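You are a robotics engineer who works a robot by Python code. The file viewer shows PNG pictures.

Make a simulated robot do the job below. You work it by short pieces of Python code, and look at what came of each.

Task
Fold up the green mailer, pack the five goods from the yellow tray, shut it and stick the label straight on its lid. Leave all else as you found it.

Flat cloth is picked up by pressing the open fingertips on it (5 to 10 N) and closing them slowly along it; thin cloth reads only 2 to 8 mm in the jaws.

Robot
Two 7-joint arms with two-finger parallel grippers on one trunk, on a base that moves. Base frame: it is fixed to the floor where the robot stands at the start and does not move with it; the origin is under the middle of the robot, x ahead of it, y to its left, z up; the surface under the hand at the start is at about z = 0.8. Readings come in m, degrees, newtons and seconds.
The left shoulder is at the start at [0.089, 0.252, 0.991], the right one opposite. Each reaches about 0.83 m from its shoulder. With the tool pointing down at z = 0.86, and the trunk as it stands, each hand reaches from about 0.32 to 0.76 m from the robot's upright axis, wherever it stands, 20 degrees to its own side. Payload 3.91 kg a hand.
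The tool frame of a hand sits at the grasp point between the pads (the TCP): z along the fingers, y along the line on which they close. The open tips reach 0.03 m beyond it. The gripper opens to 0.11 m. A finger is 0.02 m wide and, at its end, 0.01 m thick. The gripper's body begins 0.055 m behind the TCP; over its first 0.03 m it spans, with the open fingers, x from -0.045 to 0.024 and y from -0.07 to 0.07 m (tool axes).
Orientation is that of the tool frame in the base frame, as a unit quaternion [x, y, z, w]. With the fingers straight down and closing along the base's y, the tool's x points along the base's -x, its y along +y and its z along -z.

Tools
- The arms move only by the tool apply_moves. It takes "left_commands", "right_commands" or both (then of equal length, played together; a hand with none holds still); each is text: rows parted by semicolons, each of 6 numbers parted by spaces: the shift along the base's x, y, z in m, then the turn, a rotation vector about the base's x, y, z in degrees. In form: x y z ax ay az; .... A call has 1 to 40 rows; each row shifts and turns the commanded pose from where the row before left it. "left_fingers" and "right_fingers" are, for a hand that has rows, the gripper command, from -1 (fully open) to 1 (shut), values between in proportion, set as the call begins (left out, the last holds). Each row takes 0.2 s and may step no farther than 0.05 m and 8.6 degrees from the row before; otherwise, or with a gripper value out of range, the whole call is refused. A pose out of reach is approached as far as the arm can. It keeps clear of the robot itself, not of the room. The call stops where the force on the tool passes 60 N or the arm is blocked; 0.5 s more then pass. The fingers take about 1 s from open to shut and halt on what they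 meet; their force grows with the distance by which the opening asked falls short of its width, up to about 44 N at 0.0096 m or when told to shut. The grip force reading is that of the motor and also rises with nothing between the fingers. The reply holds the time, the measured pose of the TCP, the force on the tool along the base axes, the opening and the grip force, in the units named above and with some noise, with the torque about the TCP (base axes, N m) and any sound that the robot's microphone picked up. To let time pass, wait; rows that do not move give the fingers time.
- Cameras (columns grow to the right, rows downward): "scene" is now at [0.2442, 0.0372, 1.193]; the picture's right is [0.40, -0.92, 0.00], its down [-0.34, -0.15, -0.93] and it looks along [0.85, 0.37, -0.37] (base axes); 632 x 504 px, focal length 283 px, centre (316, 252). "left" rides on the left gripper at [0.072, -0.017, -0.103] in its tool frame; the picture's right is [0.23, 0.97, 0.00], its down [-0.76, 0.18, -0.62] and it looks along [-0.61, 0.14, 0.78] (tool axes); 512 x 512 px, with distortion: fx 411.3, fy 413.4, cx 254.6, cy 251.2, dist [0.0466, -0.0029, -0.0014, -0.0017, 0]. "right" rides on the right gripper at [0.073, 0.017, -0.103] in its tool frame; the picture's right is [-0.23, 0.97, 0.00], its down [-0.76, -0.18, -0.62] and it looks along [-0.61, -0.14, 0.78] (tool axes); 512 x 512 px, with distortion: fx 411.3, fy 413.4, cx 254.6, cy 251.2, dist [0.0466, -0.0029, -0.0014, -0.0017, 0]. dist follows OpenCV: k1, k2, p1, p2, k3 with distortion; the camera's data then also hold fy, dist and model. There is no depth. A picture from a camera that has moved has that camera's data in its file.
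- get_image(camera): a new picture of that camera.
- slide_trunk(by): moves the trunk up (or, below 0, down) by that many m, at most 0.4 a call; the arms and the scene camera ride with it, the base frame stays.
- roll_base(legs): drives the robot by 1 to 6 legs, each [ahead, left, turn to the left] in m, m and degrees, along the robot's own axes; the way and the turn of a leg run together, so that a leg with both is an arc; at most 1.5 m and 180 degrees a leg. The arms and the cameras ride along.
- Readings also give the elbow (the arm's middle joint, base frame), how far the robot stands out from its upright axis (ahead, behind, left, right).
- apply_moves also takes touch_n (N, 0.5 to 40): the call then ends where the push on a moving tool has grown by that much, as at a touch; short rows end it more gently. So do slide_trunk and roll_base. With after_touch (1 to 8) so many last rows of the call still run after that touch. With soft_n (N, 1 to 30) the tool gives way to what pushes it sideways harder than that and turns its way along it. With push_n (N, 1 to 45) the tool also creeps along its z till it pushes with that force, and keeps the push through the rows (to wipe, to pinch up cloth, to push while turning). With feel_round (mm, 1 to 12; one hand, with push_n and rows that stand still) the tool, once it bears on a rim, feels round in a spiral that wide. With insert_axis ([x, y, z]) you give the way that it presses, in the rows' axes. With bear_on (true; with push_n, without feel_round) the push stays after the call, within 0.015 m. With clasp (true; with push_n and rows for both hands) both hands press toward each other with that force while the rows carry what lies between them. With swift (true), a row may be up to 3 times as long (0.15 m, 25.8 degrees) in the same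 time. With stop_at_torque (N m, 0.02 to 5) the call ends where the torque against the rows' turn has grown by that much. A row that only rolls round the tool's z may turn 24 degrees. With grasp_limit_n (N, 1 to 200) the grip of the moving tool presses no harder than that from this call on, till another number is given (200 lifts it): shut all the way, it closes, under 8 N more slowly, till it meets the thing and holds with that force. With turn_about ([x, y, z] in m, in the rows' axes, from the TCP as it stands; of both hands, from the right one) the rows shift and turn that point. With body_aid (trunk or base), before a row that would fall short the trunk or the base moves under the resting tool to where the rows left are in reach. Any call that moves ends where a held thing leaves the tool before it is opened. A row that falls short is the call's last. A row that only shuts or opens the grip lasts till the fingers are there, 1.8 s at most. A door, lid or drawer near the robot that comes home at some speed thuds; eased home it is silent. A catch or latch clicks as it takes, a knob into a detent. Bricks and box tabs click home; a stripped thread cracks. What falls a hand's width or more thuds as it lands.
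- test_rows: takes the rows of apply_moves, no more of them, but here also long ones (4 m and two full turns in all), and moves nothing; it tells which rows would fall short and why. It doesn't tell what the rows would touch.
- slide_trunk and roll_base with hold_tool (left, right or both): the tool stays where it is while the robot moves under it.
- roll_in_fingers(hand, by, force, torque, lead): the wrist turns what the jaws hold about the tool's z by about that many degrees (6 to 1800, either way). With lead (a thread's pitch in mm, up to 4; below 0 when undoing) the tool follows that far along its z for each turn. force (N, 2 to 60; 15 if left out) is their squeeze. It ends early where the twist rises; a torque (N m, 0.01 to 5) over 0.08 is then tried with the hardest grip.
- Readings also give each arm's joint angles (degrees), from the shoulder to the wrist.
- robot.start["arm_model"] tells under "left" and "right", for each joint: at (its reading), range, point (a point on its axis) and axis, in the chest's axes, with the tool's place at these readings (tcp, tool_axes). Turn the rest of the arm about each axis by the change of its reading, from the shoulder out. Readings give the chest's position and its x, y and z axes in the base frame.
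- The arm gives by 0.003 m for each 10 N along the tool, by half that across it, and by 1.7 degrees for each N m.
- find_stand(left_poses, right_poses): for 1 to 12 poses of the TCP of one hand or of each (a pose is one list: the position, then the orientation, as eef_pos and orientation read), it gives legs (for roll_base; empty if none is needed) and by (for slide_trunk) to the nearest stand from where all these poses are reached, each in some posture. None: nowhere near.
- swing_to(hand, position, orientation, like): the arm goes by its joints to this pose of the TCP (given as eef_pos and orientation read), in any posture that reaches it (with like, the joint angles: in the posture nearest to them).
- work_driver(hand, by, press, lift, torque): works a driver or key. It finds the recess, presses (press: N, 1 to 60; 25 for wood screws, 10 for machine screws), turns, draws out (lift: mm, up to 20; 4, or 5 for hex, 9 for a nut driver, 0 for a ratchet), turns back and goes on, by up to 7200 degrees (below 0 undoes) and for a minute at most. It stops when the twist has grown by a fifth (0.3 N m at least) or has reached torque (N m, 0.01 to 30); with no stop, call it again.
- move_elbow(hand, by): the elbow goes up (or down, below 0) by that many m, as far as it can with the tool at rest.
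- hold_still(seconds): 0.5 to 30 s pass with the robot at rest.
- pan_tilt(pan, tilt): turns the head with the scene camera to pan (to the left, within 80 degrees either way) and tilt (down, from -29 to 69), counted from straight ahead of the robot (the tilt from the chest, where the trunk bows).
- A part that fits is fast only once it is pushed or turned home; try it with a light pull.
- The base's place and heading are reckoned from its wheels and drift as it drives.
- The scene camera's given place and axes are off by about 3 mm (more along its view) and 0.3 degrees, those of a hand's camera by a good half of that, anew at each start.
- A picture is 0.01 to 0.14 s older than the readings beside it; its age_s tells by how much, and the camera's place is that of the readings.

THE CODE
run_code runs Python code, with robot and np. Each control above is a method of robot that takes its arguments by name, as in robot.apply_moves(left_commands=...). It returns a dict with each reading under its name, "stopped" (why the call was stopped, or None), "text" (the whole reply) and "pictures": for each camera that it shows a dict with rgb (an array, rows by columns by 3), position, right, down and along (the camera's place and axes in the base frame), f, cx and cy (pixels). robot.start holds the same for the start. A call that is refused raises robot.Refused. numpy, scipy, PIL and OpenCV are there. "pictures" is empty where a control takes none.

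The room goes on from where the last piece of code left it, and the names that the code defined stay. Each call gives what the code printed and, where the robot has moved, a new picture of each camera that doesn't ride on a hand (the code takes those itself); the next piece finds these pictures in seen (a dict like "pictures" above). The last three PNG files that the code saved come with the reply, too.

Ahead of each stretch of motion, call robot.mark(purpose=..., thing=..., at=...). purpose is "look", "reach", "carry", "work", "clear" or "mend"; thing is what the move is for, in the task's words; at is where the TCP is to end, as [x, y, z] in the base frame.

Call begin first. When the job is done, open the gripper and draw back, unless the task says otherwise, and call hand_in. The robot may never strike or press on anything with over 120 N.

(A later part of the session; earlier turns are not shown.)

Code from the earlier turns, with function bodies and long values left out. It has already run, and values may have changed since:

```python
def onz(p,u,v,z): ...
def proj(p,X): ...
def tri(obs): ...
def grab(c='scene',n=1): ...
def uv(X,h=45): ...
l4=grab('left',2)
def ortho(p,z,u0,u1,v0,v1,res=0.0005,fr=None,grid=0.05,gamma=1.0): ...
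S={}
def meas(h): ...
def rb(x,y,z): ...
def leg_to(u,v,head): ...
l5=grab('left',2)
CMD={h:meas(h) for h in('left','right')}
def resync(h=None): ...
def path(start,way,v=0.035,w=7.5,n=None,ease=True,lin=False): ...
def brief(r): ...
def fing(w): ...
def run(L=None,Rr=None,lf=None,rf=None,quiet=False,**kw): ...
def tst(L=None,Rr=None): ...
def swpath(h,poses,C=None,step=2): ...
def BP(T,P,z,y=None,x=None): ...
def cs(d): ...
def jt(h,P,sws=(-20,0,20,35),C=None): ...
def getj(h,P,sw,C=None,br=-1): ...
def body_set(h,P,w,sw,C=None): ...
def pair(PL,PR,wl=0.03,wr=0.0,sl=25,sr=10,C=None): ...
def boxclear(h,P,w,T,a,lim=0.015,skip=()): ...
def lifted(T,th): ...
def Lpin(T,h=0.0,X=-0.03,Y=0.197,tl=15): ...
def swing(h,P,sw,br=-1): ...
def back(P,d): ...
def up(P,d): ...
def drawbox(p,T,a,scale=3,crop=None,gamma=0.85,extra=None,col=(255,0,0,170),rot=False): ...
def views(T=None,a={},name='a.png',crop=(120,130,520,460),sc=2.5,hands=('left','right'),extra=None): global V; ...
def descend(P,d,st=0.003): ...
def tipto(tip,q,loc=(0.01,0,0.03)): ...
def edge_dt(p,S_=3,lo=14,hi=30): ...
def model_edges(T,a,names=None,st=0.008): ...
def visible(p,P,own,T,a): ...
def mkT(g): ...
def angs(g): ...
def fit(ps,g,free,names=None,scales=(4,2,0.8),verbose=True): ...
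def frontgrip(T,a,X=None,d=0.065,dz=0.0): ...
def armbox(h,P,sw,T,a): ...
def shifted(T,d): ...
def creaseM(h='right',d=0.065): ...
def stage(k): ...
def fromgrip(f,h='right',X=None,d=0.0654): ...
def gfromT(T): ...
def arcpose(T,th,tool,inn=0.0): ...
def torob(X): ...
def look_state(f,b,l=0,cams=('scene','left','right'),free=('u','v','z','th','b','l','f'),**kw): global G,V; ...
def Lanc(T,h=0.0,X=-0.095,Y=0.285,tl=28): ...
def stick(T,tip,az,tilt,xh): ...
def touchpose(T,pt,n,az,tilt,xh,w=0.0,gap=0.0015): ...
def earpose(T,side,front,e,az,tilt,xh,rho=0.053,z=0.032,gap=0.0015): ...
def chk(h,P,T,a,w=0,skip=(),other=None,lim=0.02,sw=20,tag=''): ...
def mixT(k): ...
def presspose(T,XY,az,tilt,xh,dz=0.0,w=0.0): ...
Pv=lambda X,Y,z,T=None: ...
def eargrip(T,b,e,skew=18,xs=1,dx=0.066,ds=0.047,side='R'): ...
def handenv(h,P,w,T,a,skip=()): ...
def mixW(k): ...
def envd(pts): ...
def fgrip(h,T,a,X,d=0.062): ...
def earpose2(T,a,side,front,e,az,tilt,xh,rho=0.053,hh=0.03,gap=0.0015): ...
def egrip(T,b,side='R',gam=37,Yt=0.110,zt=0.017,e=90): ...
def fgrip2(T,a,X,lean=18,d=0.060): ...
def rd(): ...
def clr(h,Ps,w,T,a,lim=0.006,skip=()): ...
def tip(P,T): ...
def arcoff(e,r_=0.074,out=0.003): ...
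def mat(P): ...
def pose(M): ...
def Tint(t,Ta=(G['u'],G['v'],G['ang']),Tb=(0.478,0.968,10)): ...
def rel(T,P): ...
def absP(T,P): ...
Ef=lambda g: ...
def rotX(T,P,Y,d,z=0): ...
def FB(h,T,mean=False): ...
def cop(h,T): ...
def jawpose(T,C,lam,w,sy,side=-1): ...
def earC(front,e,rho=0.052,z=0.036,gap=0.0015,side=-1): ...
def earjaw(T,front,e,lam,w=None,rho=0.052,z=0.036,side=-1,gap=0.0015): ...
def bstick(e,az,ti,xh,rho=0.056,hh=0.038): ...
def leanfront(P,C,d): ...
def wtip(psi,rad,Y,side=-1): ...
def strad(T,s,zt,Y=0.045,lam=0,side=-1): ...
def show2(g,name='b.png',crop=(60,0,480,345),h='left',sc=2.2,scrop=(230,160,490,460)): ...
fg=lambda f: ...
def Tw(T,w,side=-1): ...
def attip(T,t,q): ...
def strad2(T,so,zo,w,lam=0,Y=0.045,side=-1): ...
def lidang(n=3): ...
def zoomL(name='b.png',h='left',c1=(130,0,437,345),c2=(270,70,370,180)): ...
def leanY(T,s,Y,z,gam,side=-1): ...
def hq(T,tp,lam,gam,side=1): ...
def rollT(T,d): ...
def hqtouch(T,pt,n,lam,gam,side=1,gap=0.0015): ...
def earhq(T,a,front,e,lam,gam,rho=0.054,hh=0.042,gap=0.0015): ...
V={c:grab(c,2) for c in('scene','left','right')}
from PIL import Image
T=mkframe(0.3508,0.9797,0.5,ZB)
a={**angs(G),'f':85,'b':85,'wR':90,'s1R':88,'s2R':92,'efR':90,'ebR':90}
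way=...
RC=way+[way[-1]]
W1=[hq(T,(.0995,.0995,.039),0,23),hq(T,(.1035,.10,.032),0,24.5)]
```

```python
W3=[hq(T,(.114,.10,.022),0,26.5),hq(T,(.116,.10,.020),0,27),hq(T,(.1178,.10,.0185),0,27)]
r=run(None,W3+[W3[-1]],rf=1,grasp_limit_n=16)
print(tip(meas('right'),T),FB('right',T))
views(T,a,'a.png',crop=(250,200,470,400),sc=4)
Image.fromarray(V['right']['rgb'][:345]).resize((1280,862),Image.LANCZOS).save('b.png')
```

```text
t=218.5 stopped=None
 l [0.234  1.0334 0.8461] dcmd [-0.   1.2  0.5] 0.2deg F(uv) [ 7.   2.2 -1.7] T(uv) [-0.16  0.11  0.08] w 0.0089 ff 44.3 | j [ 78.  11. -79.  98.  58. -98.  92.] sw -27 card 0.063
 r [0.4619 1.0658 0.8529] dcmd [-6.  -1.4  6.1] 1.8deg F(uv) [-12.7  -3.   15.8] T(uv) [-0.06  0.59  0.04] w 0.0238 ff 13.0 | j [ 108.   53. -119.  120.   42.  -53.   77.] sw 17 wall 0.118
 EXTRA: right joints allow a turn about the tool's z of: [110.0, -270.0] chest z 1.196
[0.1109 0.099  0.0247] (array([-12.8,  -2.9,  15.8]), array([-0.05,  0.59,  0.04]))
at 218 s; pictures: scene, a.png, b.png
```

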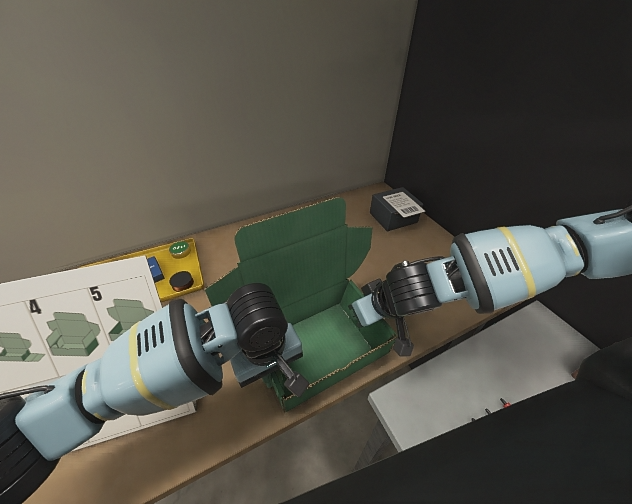

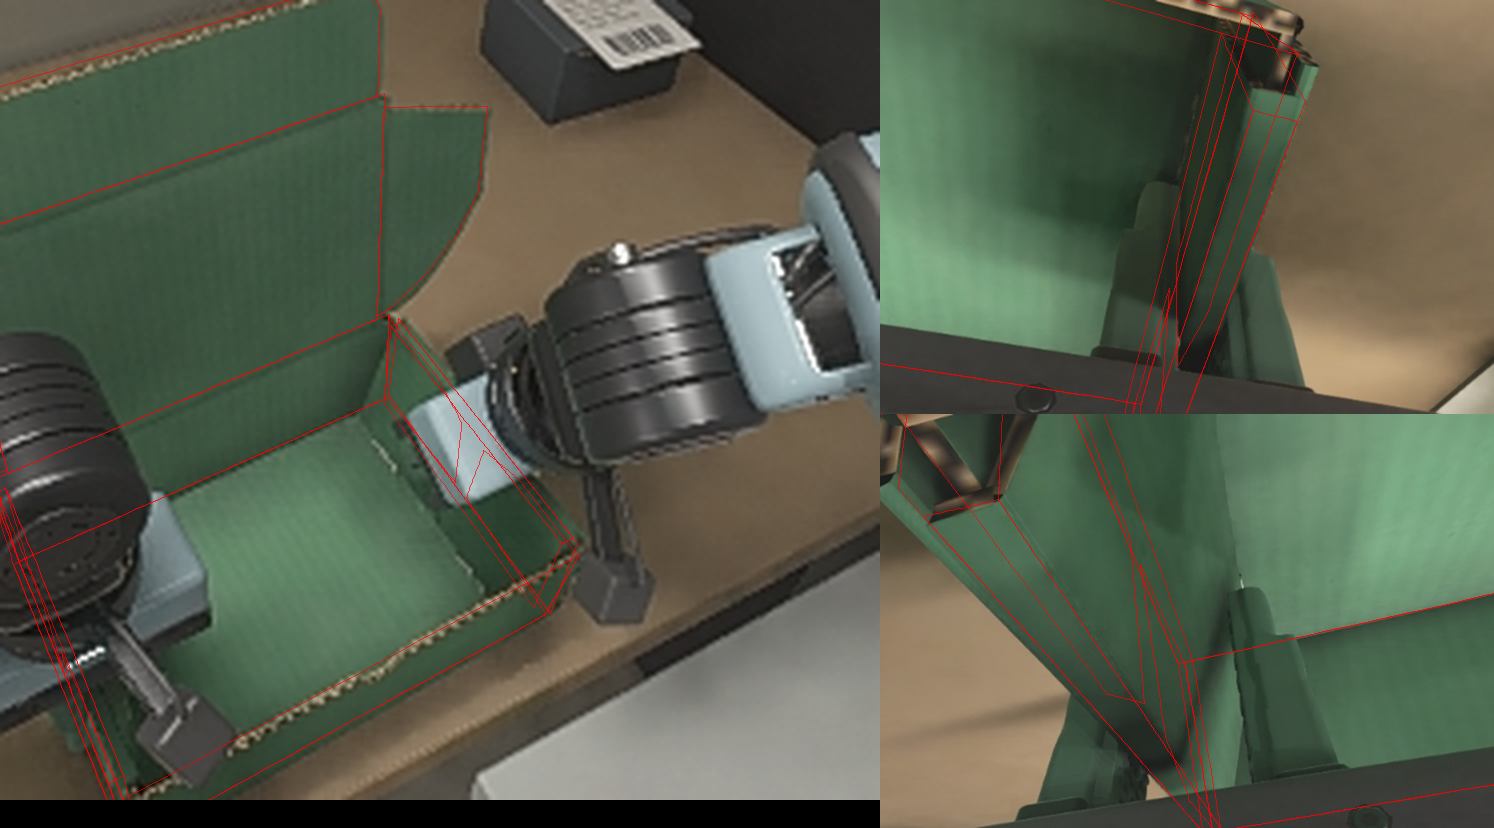

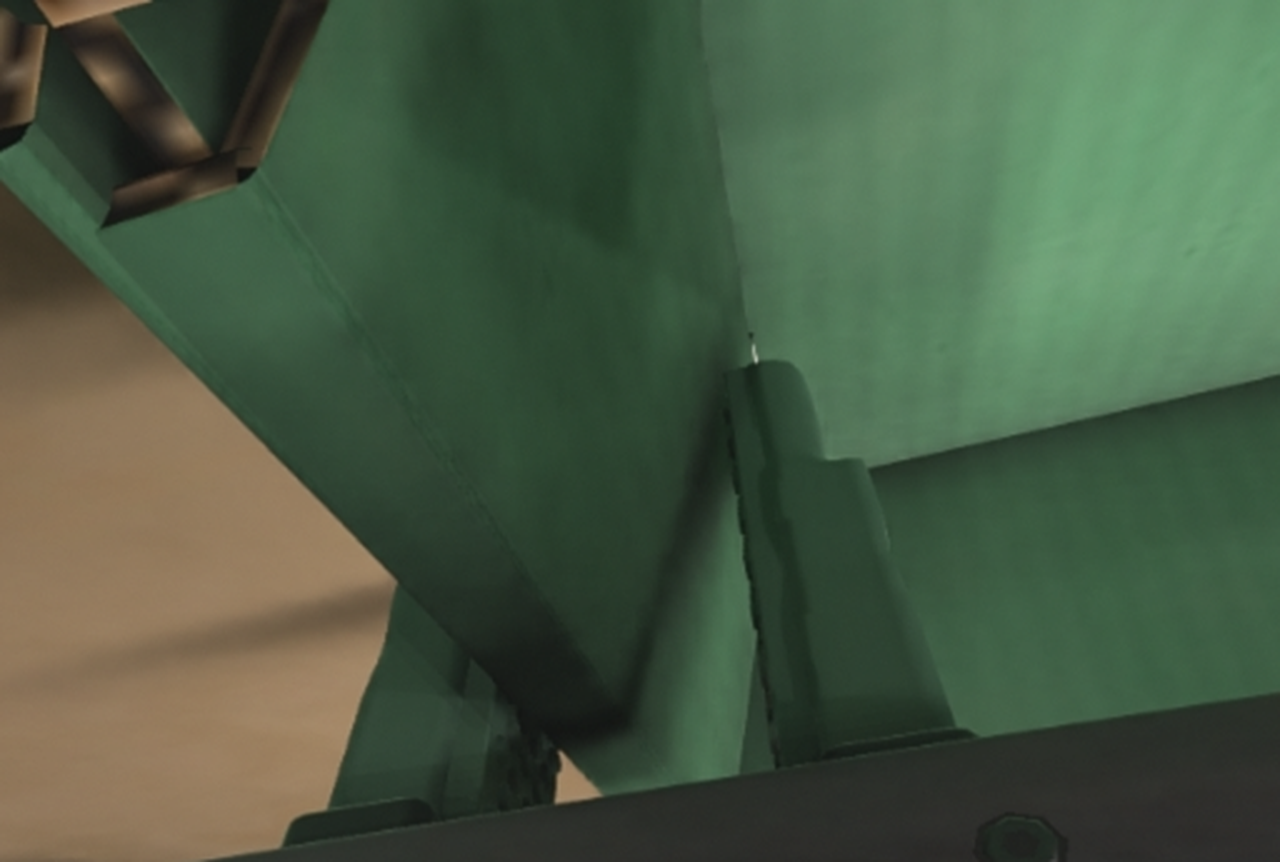

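```python
W4=[hq(T,(.1178,.10,.0235),0,27),hq(T,(.1178,.10,.0262),0,27)]
r=run(None,W4+[W4[-1]]*2)
print(tip(meas('right'),T),FB('right',T))
views(T,a,'a.png',crop=(250,200,470,400),sc=4)
Image.fromarray(V['right']['rgb'][:345]).resize((1280,862),Image.LANCZOS).save('b.png')
```

```text
t=220.3 stopped=None
 l [0.2346 1.0348 0.8458] dcmd [0.6 2.5 0.2] 0.3deg F(uv) [ 8.   0.6 -1.7] T(uv) [-0.09  0.02  0.01] w 0.0089 ff 44.2 | j [ 78.  11. -79.  98.  58. -97.  92.] sw -27 card 0.063
 r [0.4653 1.0655 0.8551] dcmd [-2.6 -1.6  0.6] 1.1deg F(uv) [-8.  -1.6  1.7] T(uv) [-0.02  0.5   0.04] w 0.0220 ff 12.8 | j [ 108.   53. -118.  120.   43.  -54.   77.] sw 17 wall 0.116
 EXTRA: right joints allow a turn about the tool's z of: [110.0, -270.0] chest z 1.195
[0.1147 0.0984 0.0268] (array([-8. , -1.6,  1.7]), array([-0.02,  0.5 ,  0.04]))
at 220 s; pictures: scene, a.png, b.png
```

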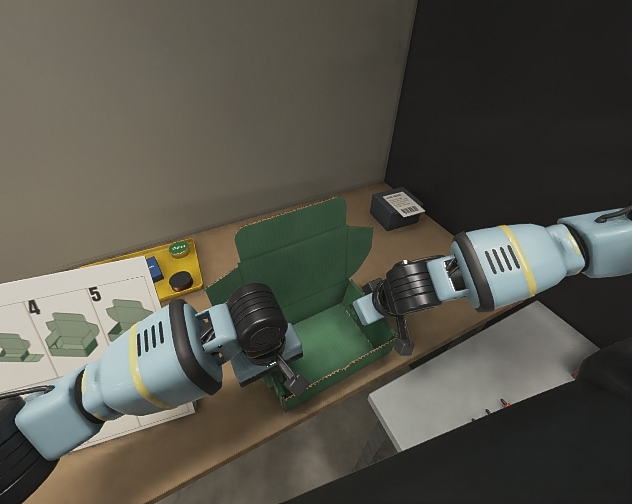

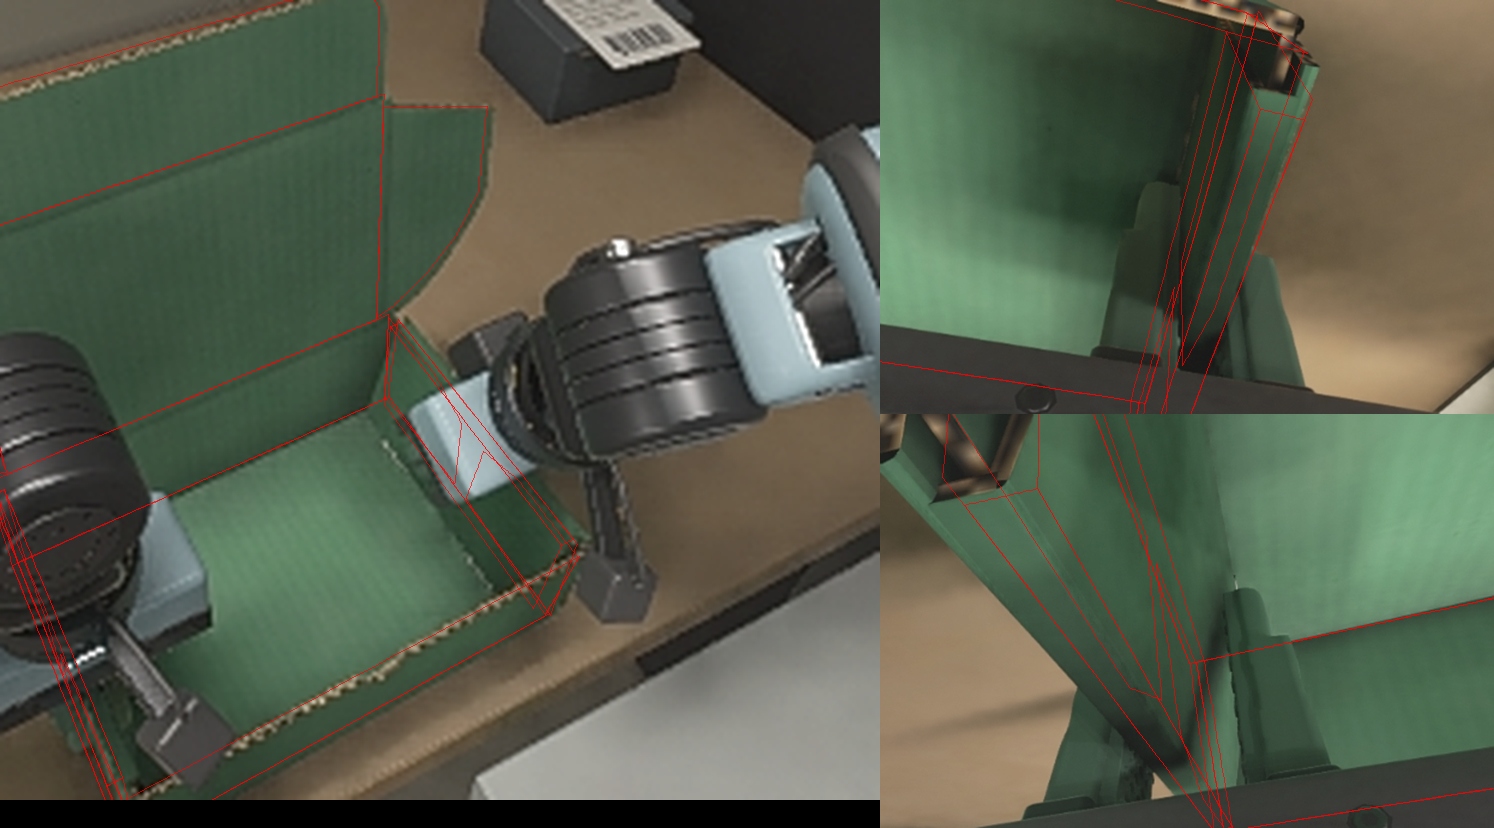

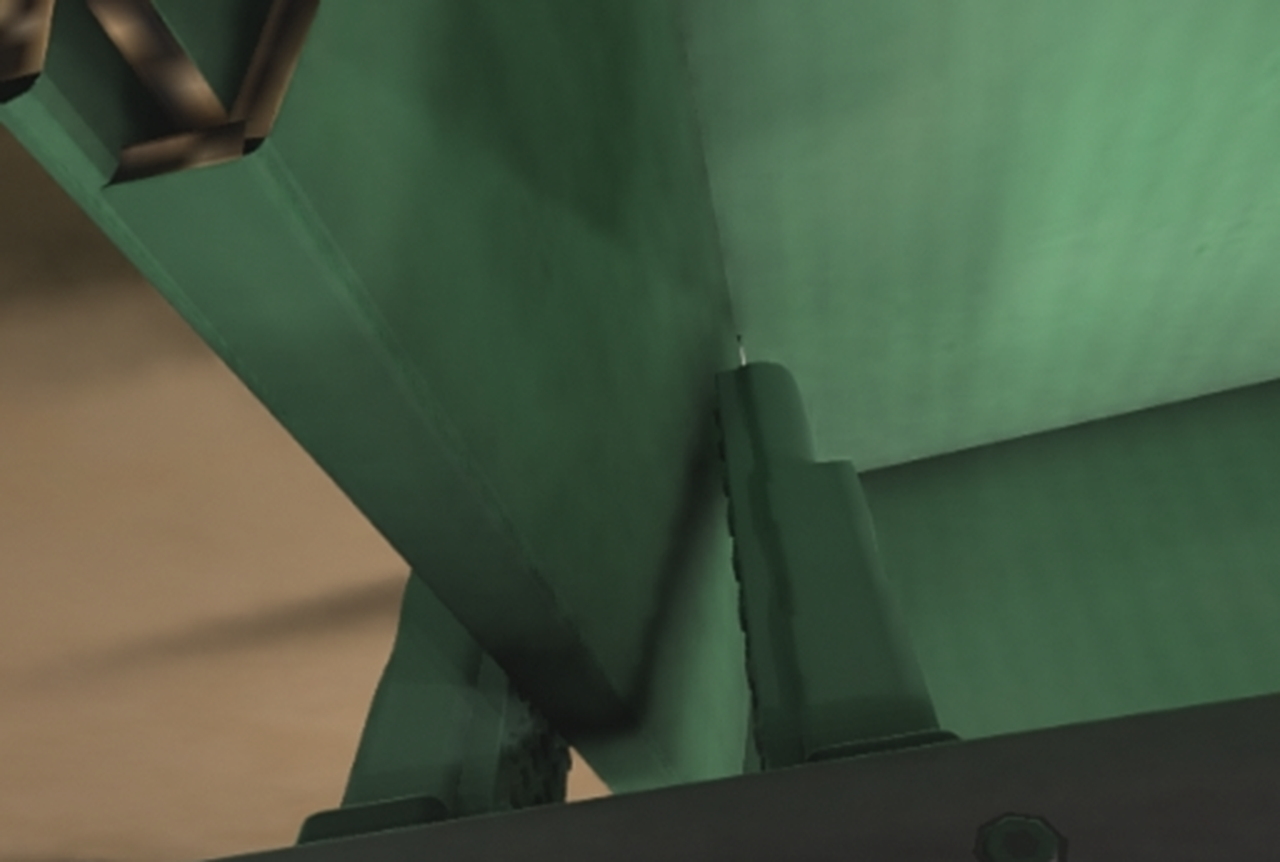

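```python
W5=[hq(T,(s,.10,.0262),0,27) for s in(.1135,.1125,.113,.114,.115)]
r=run(None,W5,rf=1,grasp_limit_n=26)
print(tip(meas('right'),T),FB('right',T))
views(T,a,'a.png',crop=(250,200,470,400),sc=4)
Image.fromarray(V['right']['rgb'][:345]).resize((1280,862),Image.LANCZOS).save('b.png')
```

```text
t=222.8 stopped=None
 l [0.2322 1.0344 0.8457] dcmd [-1.8  2.1  0.1] 0.1deg F(uv) [-2.8  0.9  1. ] T(uv) [-0.02  0.09  0.1 ] w 0.0089 ff 44.1 | j [ 78.  12. -79.  99.  58. -98.  92.] sw -27 card 0.063
 r [0.4667 1.0665 0.8557] dcmd [ 1.6 -0.6  1.2] 0.6deg F(uv) [ 2.8 -0.5  3.7] T(uv) [0.23 0.19 0.34] w 0.0094 ff 24.4 | j [ 108.   53. -118.  120.   43.  -55.   77.] sw 16 wall 0.116
 EXTRA: right joints allow a turn about the tool's z of: [110.0, -270.0] chest z 1.195
[0.1163 0.0995 0.0274] (array([ 2.8, -0.5,  3.7]), array([0.24, 0.19, 0.34]))
at 223 s; pictures: scene, a.png, b.png
```

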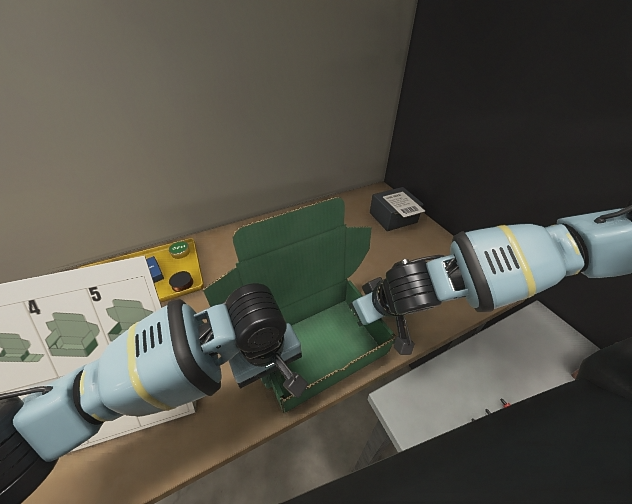

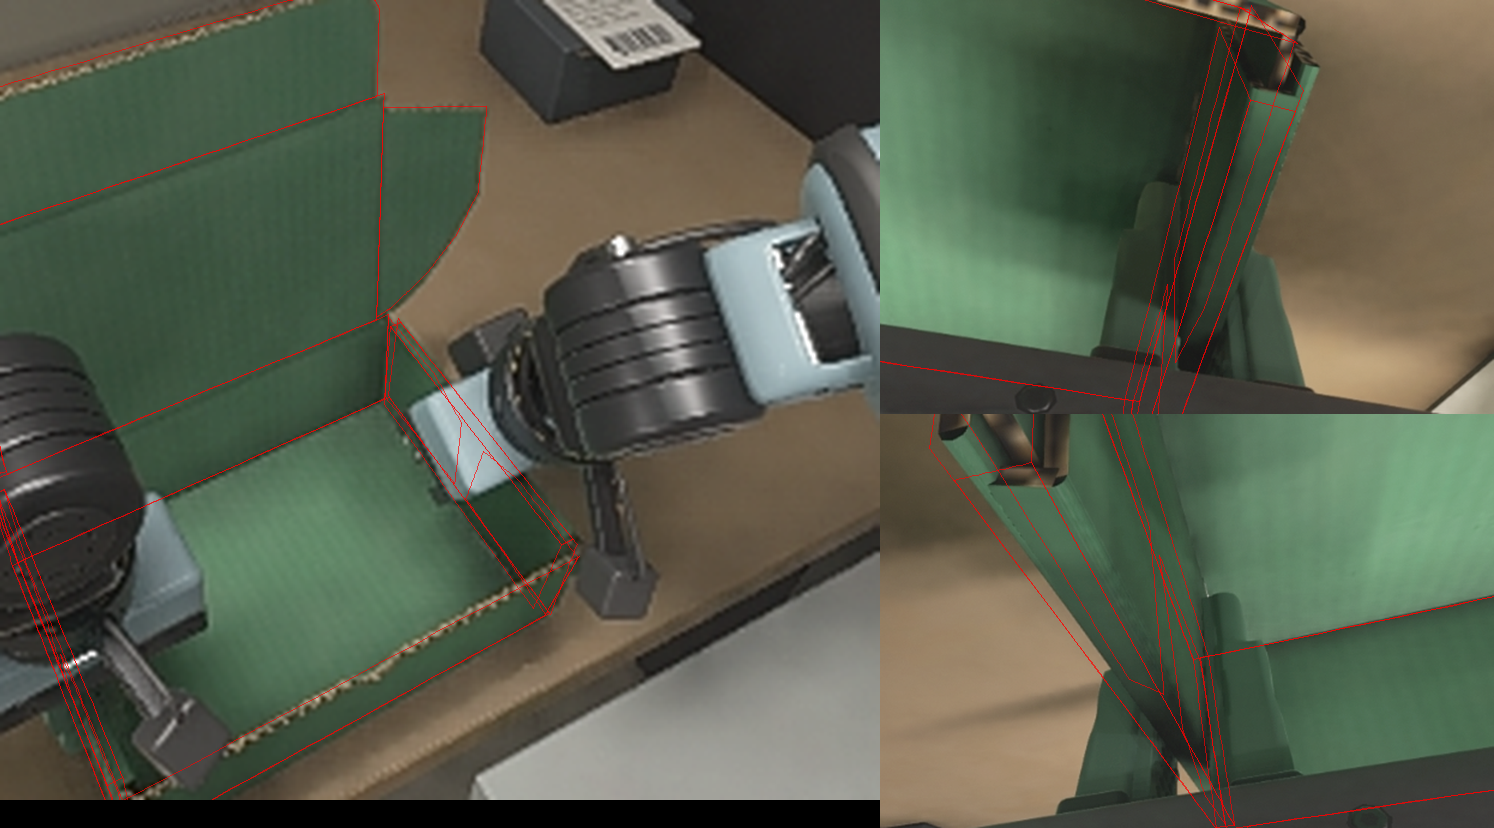

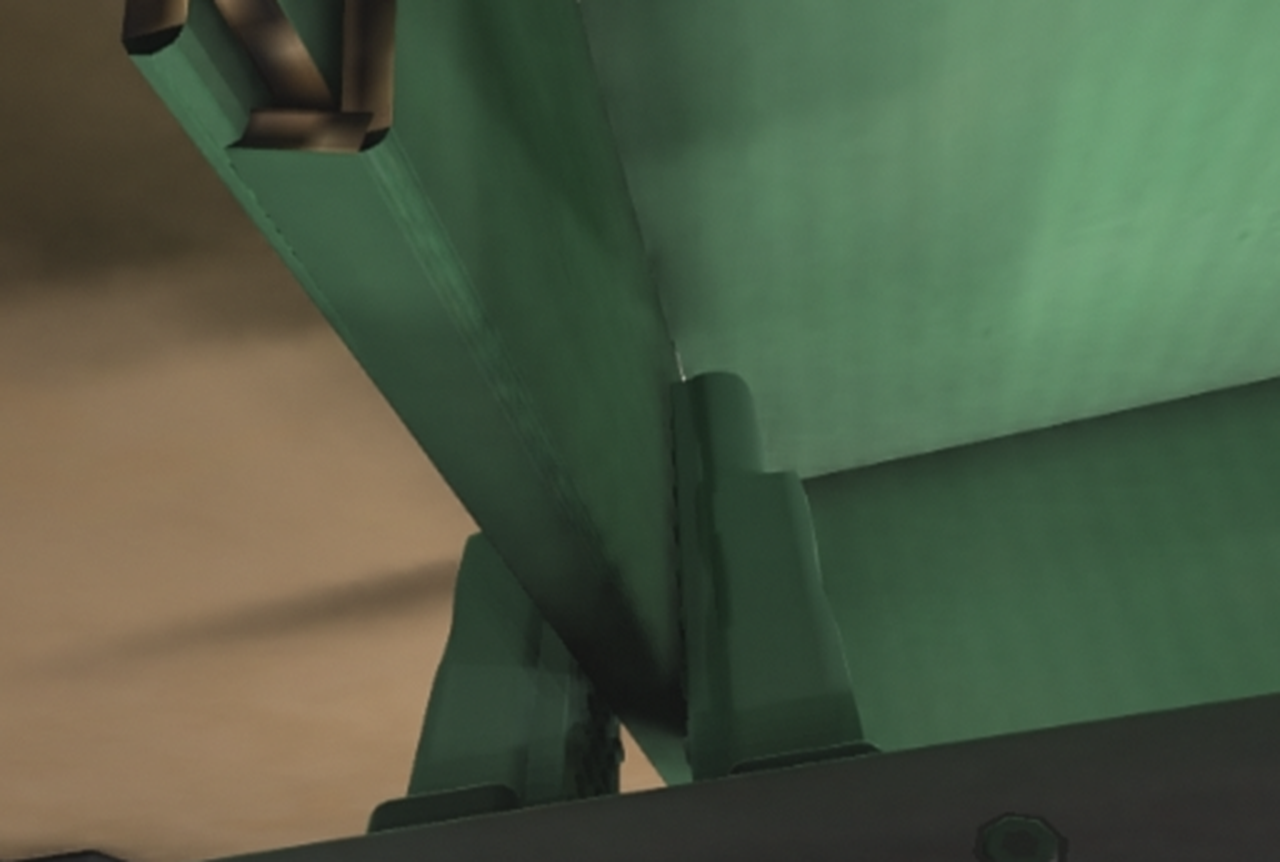

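```python
W6=[hq(T,(.1168,.10,z),0,gm) for z,gm in((.022,27.3),(.016,27.8),(.010,28.4),(.006,29),(.003,29.5),(.0005,30))]
robot.mark(purpose='work',thing='press the right wall tabs of the green mailer into their slots',at=[float(x) for x in W6[-1][0]])
r=run(None,W6+[W6[-1]],rf=1,grasp_limit_n=12)
print(tip(meas('right'),T),FB('right',T),S.get('heard'));cop('right',T)
views(T,a,'a.png',crop=(250,200,470,400),sc=4)
```

```text
t=224.5 stopped=None
 l [0.2314 1.0342 0.8458] dcmd [-2.6  2.   0.2] 0.2deg F(uv) [-1.8  3.   0.5] T(uv) [-0.14  0.01  0.08] w 0.0089 ff 44.0 | j [ 78.  11. -79.  98.  58. -98.  92.] sw -27 card 0.064
 r [0.4665 1.0673 0.8415] dcmd [-0.3  1.6 13.4] 0.8deg F(uv) [ 2.   0.4 29.2] T(uv) [-0.19 -0.08  0.27] w 0.0089 ff 23.1 | j [ 105.   53. -119.  120.   35.  -53.   81.] sw 17 wall 0.119
 EXTRA: right joints allow a turn about the tool's z of: [190.0, -270.0] | heard: click, click chest z 1.195
[0.1162 0.1017 0.014 ] (array([ 2. ,  0.4, 29.2]), array([-0.19, -0.08,  0.27])) click, click
F [ 2.   0.4 29.2] M [-0.19 -0.08  0.27] p [0.1165 0.0866 0.0399] CoP X 0.116 Y 0.079
at 225 s; pictures: scene, a.png
```

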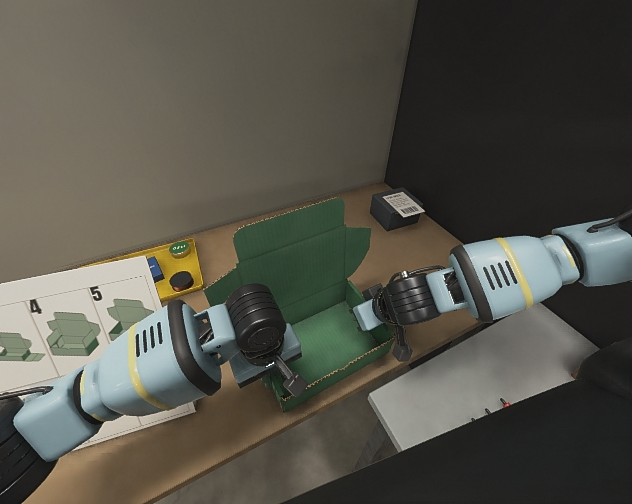

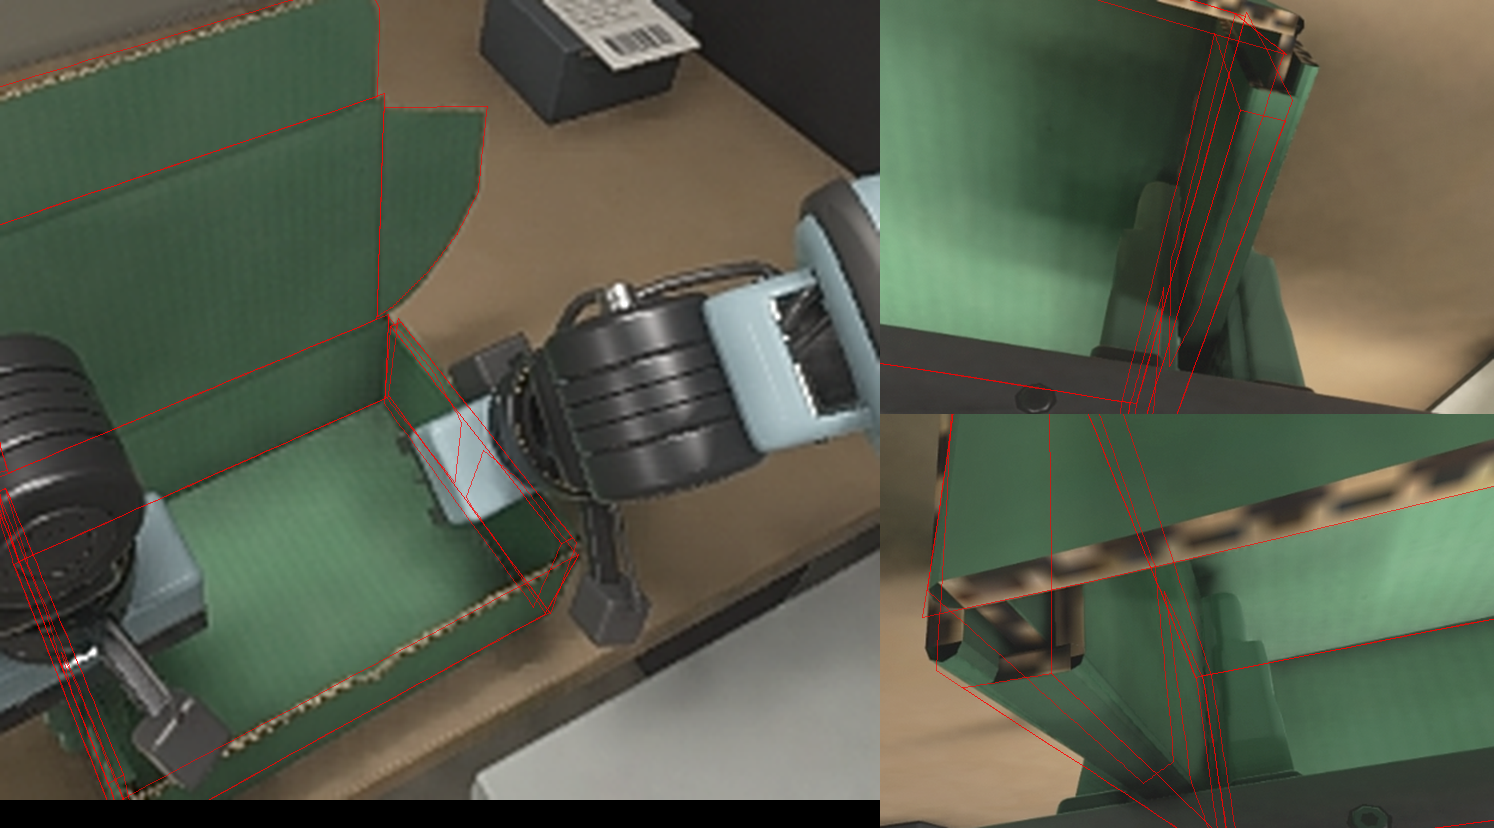

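```python
print({k:S[k] for k in('stands out','chest position','chest axes','robot x, y, heading','trunk travel left (down, up)','head pan, tilt')})
for n in['l4','p4','p5','l5']:
    p=globals()[n];print(n,p['rgb'].shape,uv(p['position']).round(3),uv(p['along']).round(2))
print(uv(V['scene']['position']))
im=Image.new('RGB',(1536,1536))
for i,n in enumerate(['l4','l5']): im.paste(Image.fromarray(globals()[n]['rgb']).resize((768,768),Image.LANCZOS),(768*i,0))
for i,n in enumerate(['p4','p5']): im.paste(Image.fromarray(globals()[n]['rgb']).resize((768,612),Image.LANCZOS),(768*i,768))
im.crop((0,0,1536,1380)).save('a.png')
```

```text
{'stands out': [0.494, 0.28, 0.348, 0.577], 'chest position': [0.5889, 0.3591, 1.1953], 'chest axes': [[0.756, 0.5475, -0.3587], [-0.5868, 0.8098, -0.0008], [0.29, 0.2111, 0.9334]], 'robot x, y, heading': [0.5662, 0.3405, 35.9], 'trunk travel left (down, up)': [-0.447, 0.067], 'head pan, tilt': [-18.1, 44.1]}
l4 (512, 512, 3) [0.004 1.091 1.287] [ 0.34  0.52 -0.78]
p4 (504, 632, 3) [0.165 0.771 1.376] [ 0.42  0.61 -0.67]
p5 (504, 632, 3) [0.244 0.761 1.376] [ 0.34  0.66 -0.67]
l5 (512, 512, 3) [-0.043  1.007  1.286] [ 0.13  0.61 -0.78]
[0.2088 0.7991 1.3707]
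at 225 s; pictures: a.png
```

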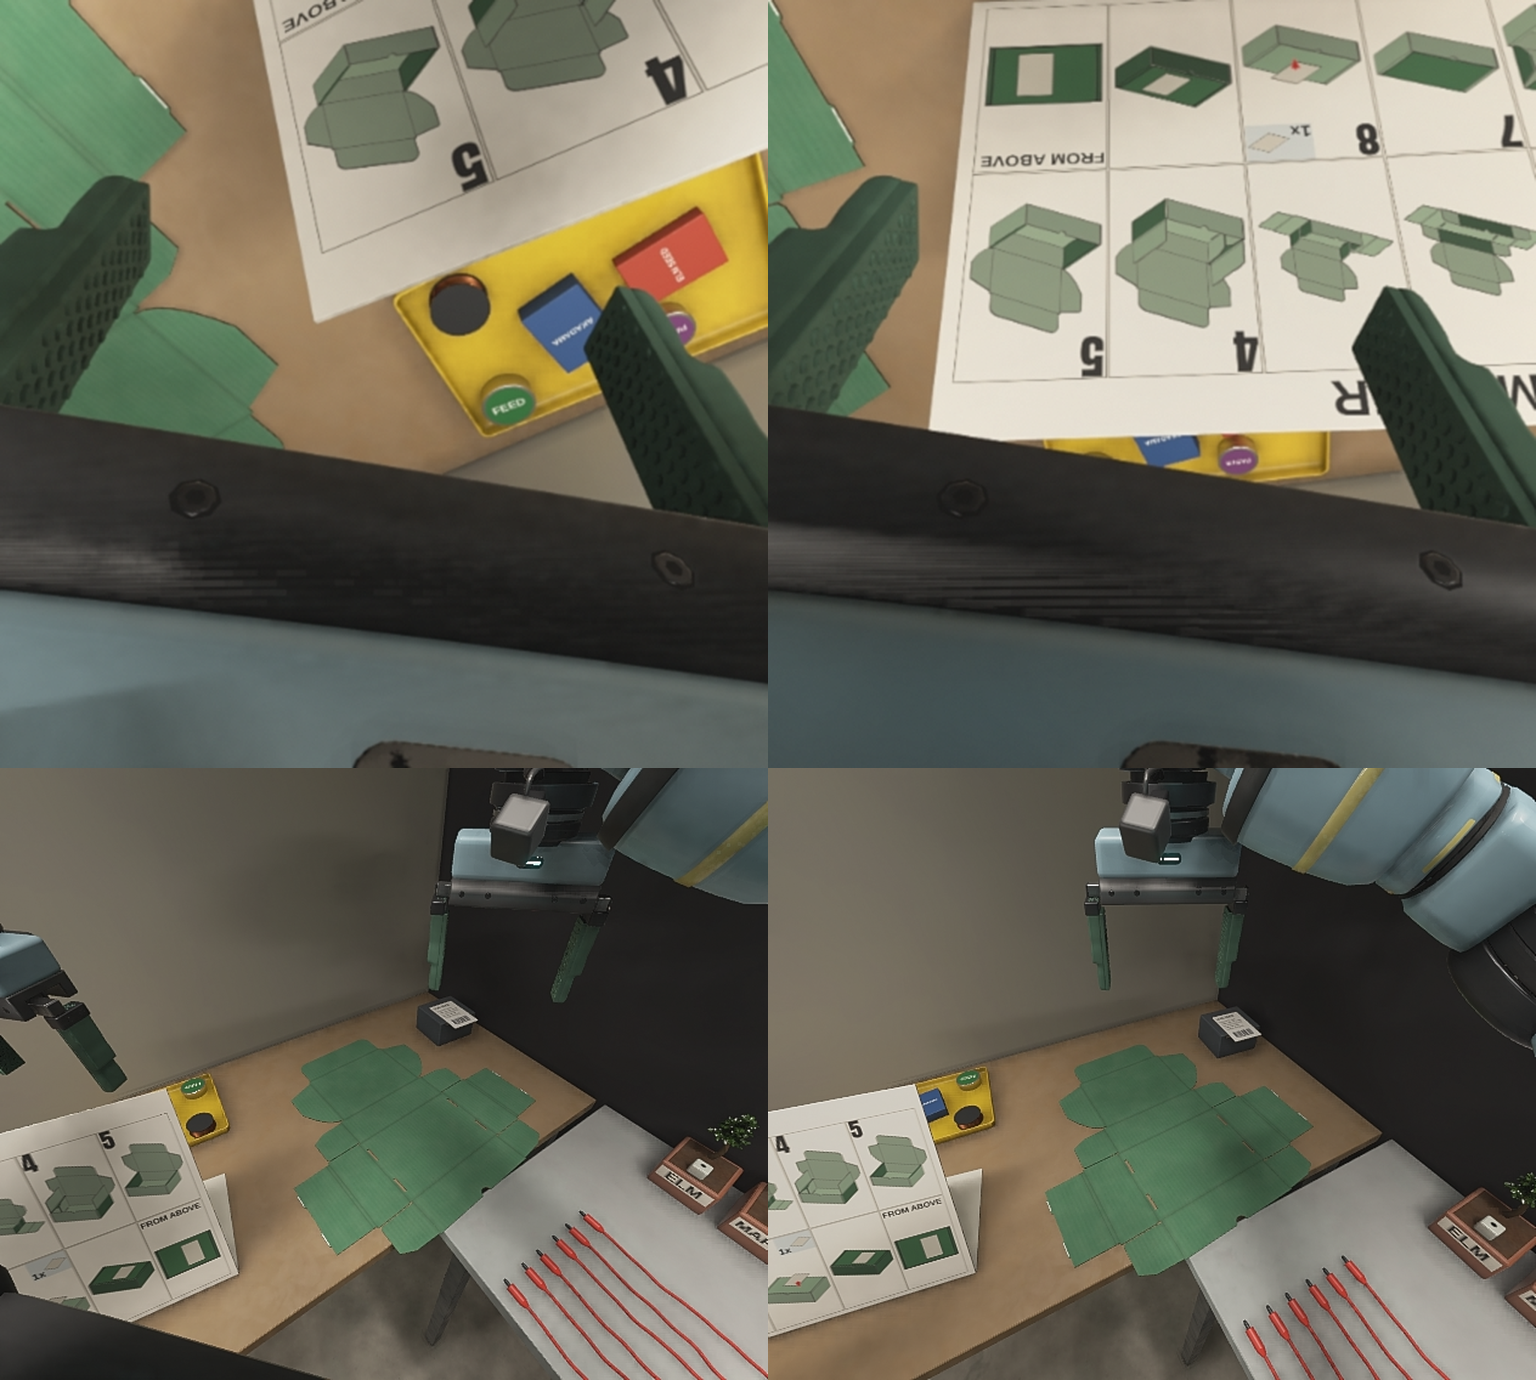

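```python
from PIL import ImageDraw
def zoomg(p,crop,sc,name=None,step=10):
    im=Image.fromarray(p['rgb']).crop(crop);im=im.resize((int(im.width*sc),int(im.height*sc)),Image.BICUBIC);d=ImageDraw.Draw(im,'RGBA')
    for x in range(-(-crop[0]//step)*step,crop[2],step):
        d.line([((x-crop[0])*sc,0),((x-crop[0])*sc,8)],fill=(255,0,0,255));d.text(((x-crop[0])*sc+2,8),str(x),fill=(255,0,0,255))
    for y in range(-(-crop[1]//step)*step,crop[3],step):
        d.line([(0,(y-crop[1])*sc),(8,(y-crop[1])*sc)],fill=(255,0,0,255));d.text((10,(y-crop[1])*sc),str(y),fill=(255,0,0,255))
    if name: im.save(name)
    return im
zoomg(l4,(250,90,512,300),6,'a.png')
pS=grab('scene',4);zoomg(pS,(130,230,220,310),12,'b.png')
```

```text
at 225 s; pictures: a.png, b.png
```

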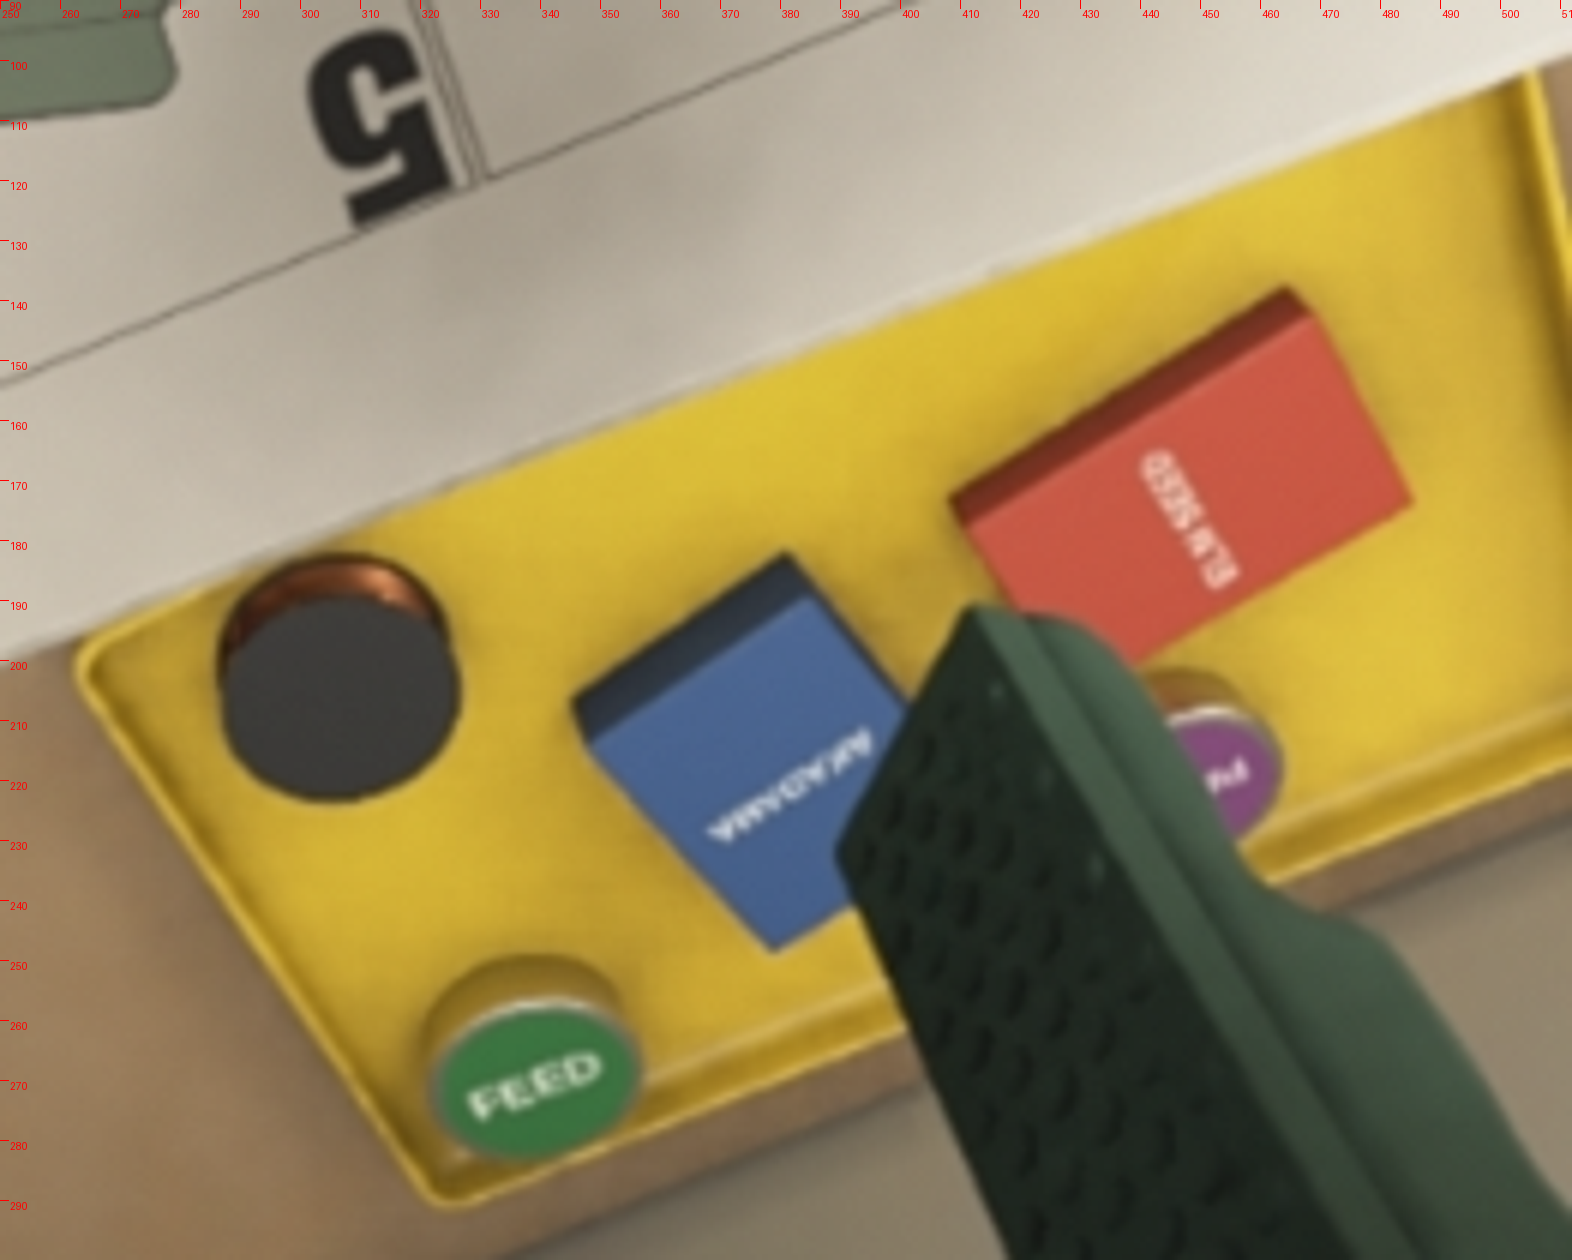

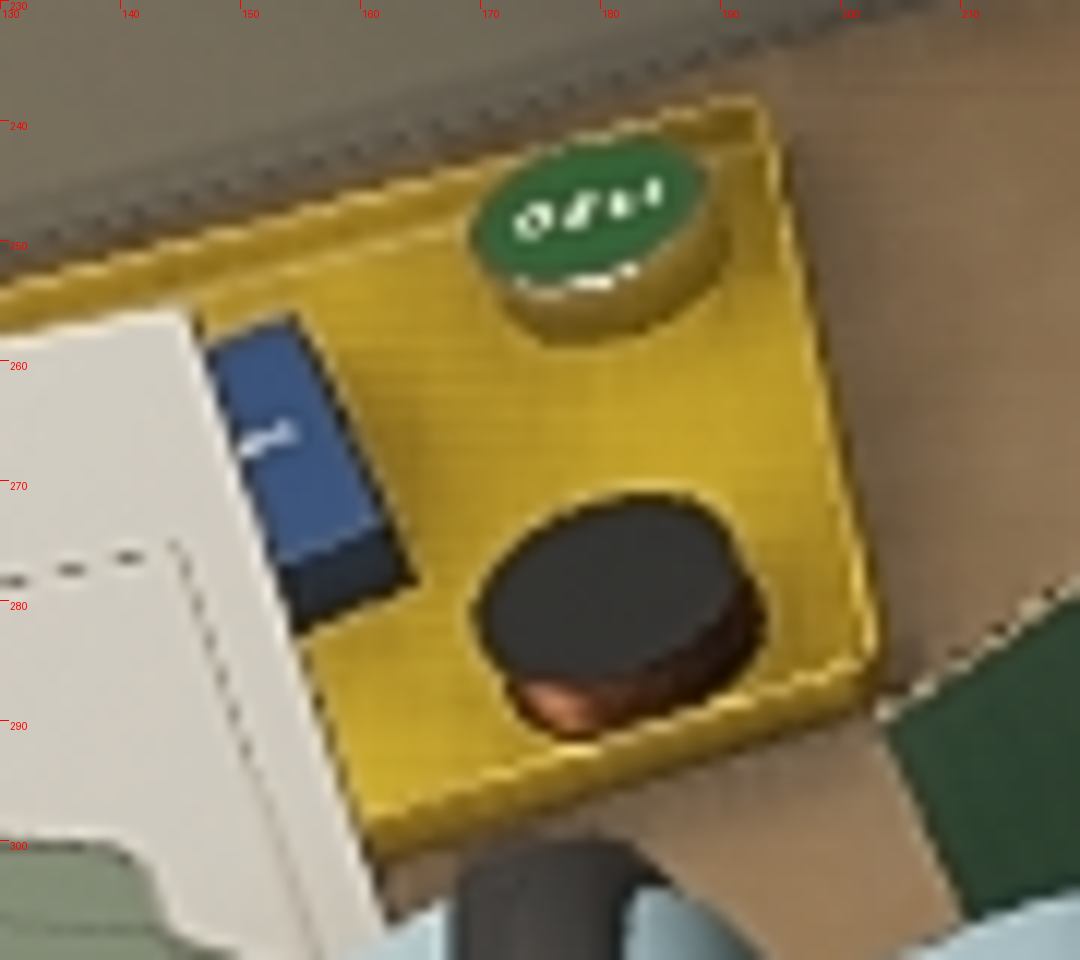

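```python
def vert(p,b,t,z0=0.803):
    B=onz(p,*b,z0);zs=np.arange(z0,z0+.08,.0005);e=[np.linalg.norm(proj(p,[B[0],B[1],z])[0]-t) for z in zs];return uv(B).round(4),round(zs[np.argmin(e)],4),round(min(e),1)
print('blue',vert(l4,(345,207),(348.7,214)),vert(l4,(381,182),(385,189.5)),vert(pS,(165,278.3),(162,273)))
print('red',vert(l4,(408,172.7),(411.3,177.8)),vert(l4,(464.5,137.7),(468.7,142.5)))
for n,o in dict(spool=[(l4,306.8,206.3),(pS,180.7,279)],feed=[(l4,339.5,270.3),(pS,179.2,247.7)],blue1=[(l4,348.7,214),(pS,162,273)],blue2=[(l4,379,248.5),(pS,154.7,256)],tray1=[(l4,263,201),(pS,202.8,284.7)],tray2=[(l4,324,290.5),(pS,193.3,238.5)]).items():
    X,e=tri(o);print(n,uv(X).round(4),e)
a1=ortho(l4,0.826,-0.25,0.2,1.30,1.58,0.0004);a2=ortho(pS,0.826,-0.25,0.2,1.30,1.58,0.0004)
im=Image.new('RGB',(a1.width,a1.height*2));im.paste(a1,(0,0));im.paste(a2,(0,a1.height));im.save('a.png')
ortho(l5,0.826,-0.25,0.2,1.30,1.58,0.0004).save('b.png')
```

```text
blue (array([0.0694, 1.417 , 0.803 ]), np.float64(0.8215), np.float64(1.5)) (array([0.0131, 1.4079, 0.803 ]), np.float64(0.823), np.float64(0.4)) (array([0.0775, 1.4149, 0.803 ]), np.float64(0.824), np.float64(0.0))
red (array([-0.0211,  1.4144,  0.803 ]), np.float64(0.817), np.float64(0.2)) (array([-0.0943,  1.407 ,  0.803 ]), np.float64(0.8165), np.float64(0.3))
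spool [0.1135 1.3858 0.8079] [array([-0.4,  1.6]), array([-0.4,  0.8])]
feed [0.1276 1.5185 0.8039] [array([-0.1,  0.9]), array([-0.1,  0.5])]
blue1 [0.0718 1.4303 0.8071] [array([-0.6,  2.2]), array([-0.5,  1.1])]
blue2 [0.0602 1.5124 0.8044] [array([-0.4,  1.6]), array([-0.3,  0.8])]
tray1 [0.1609 1.349  0.7999] [array([-0.2,  0.9]), array([-0.2,  0.4])]
tray2 [0.171  1.5525 0.7953] [array([-0.1,  1.1]), array([-0.1,  0.6])]
at 225 s; pictures: a.png, b.png
```

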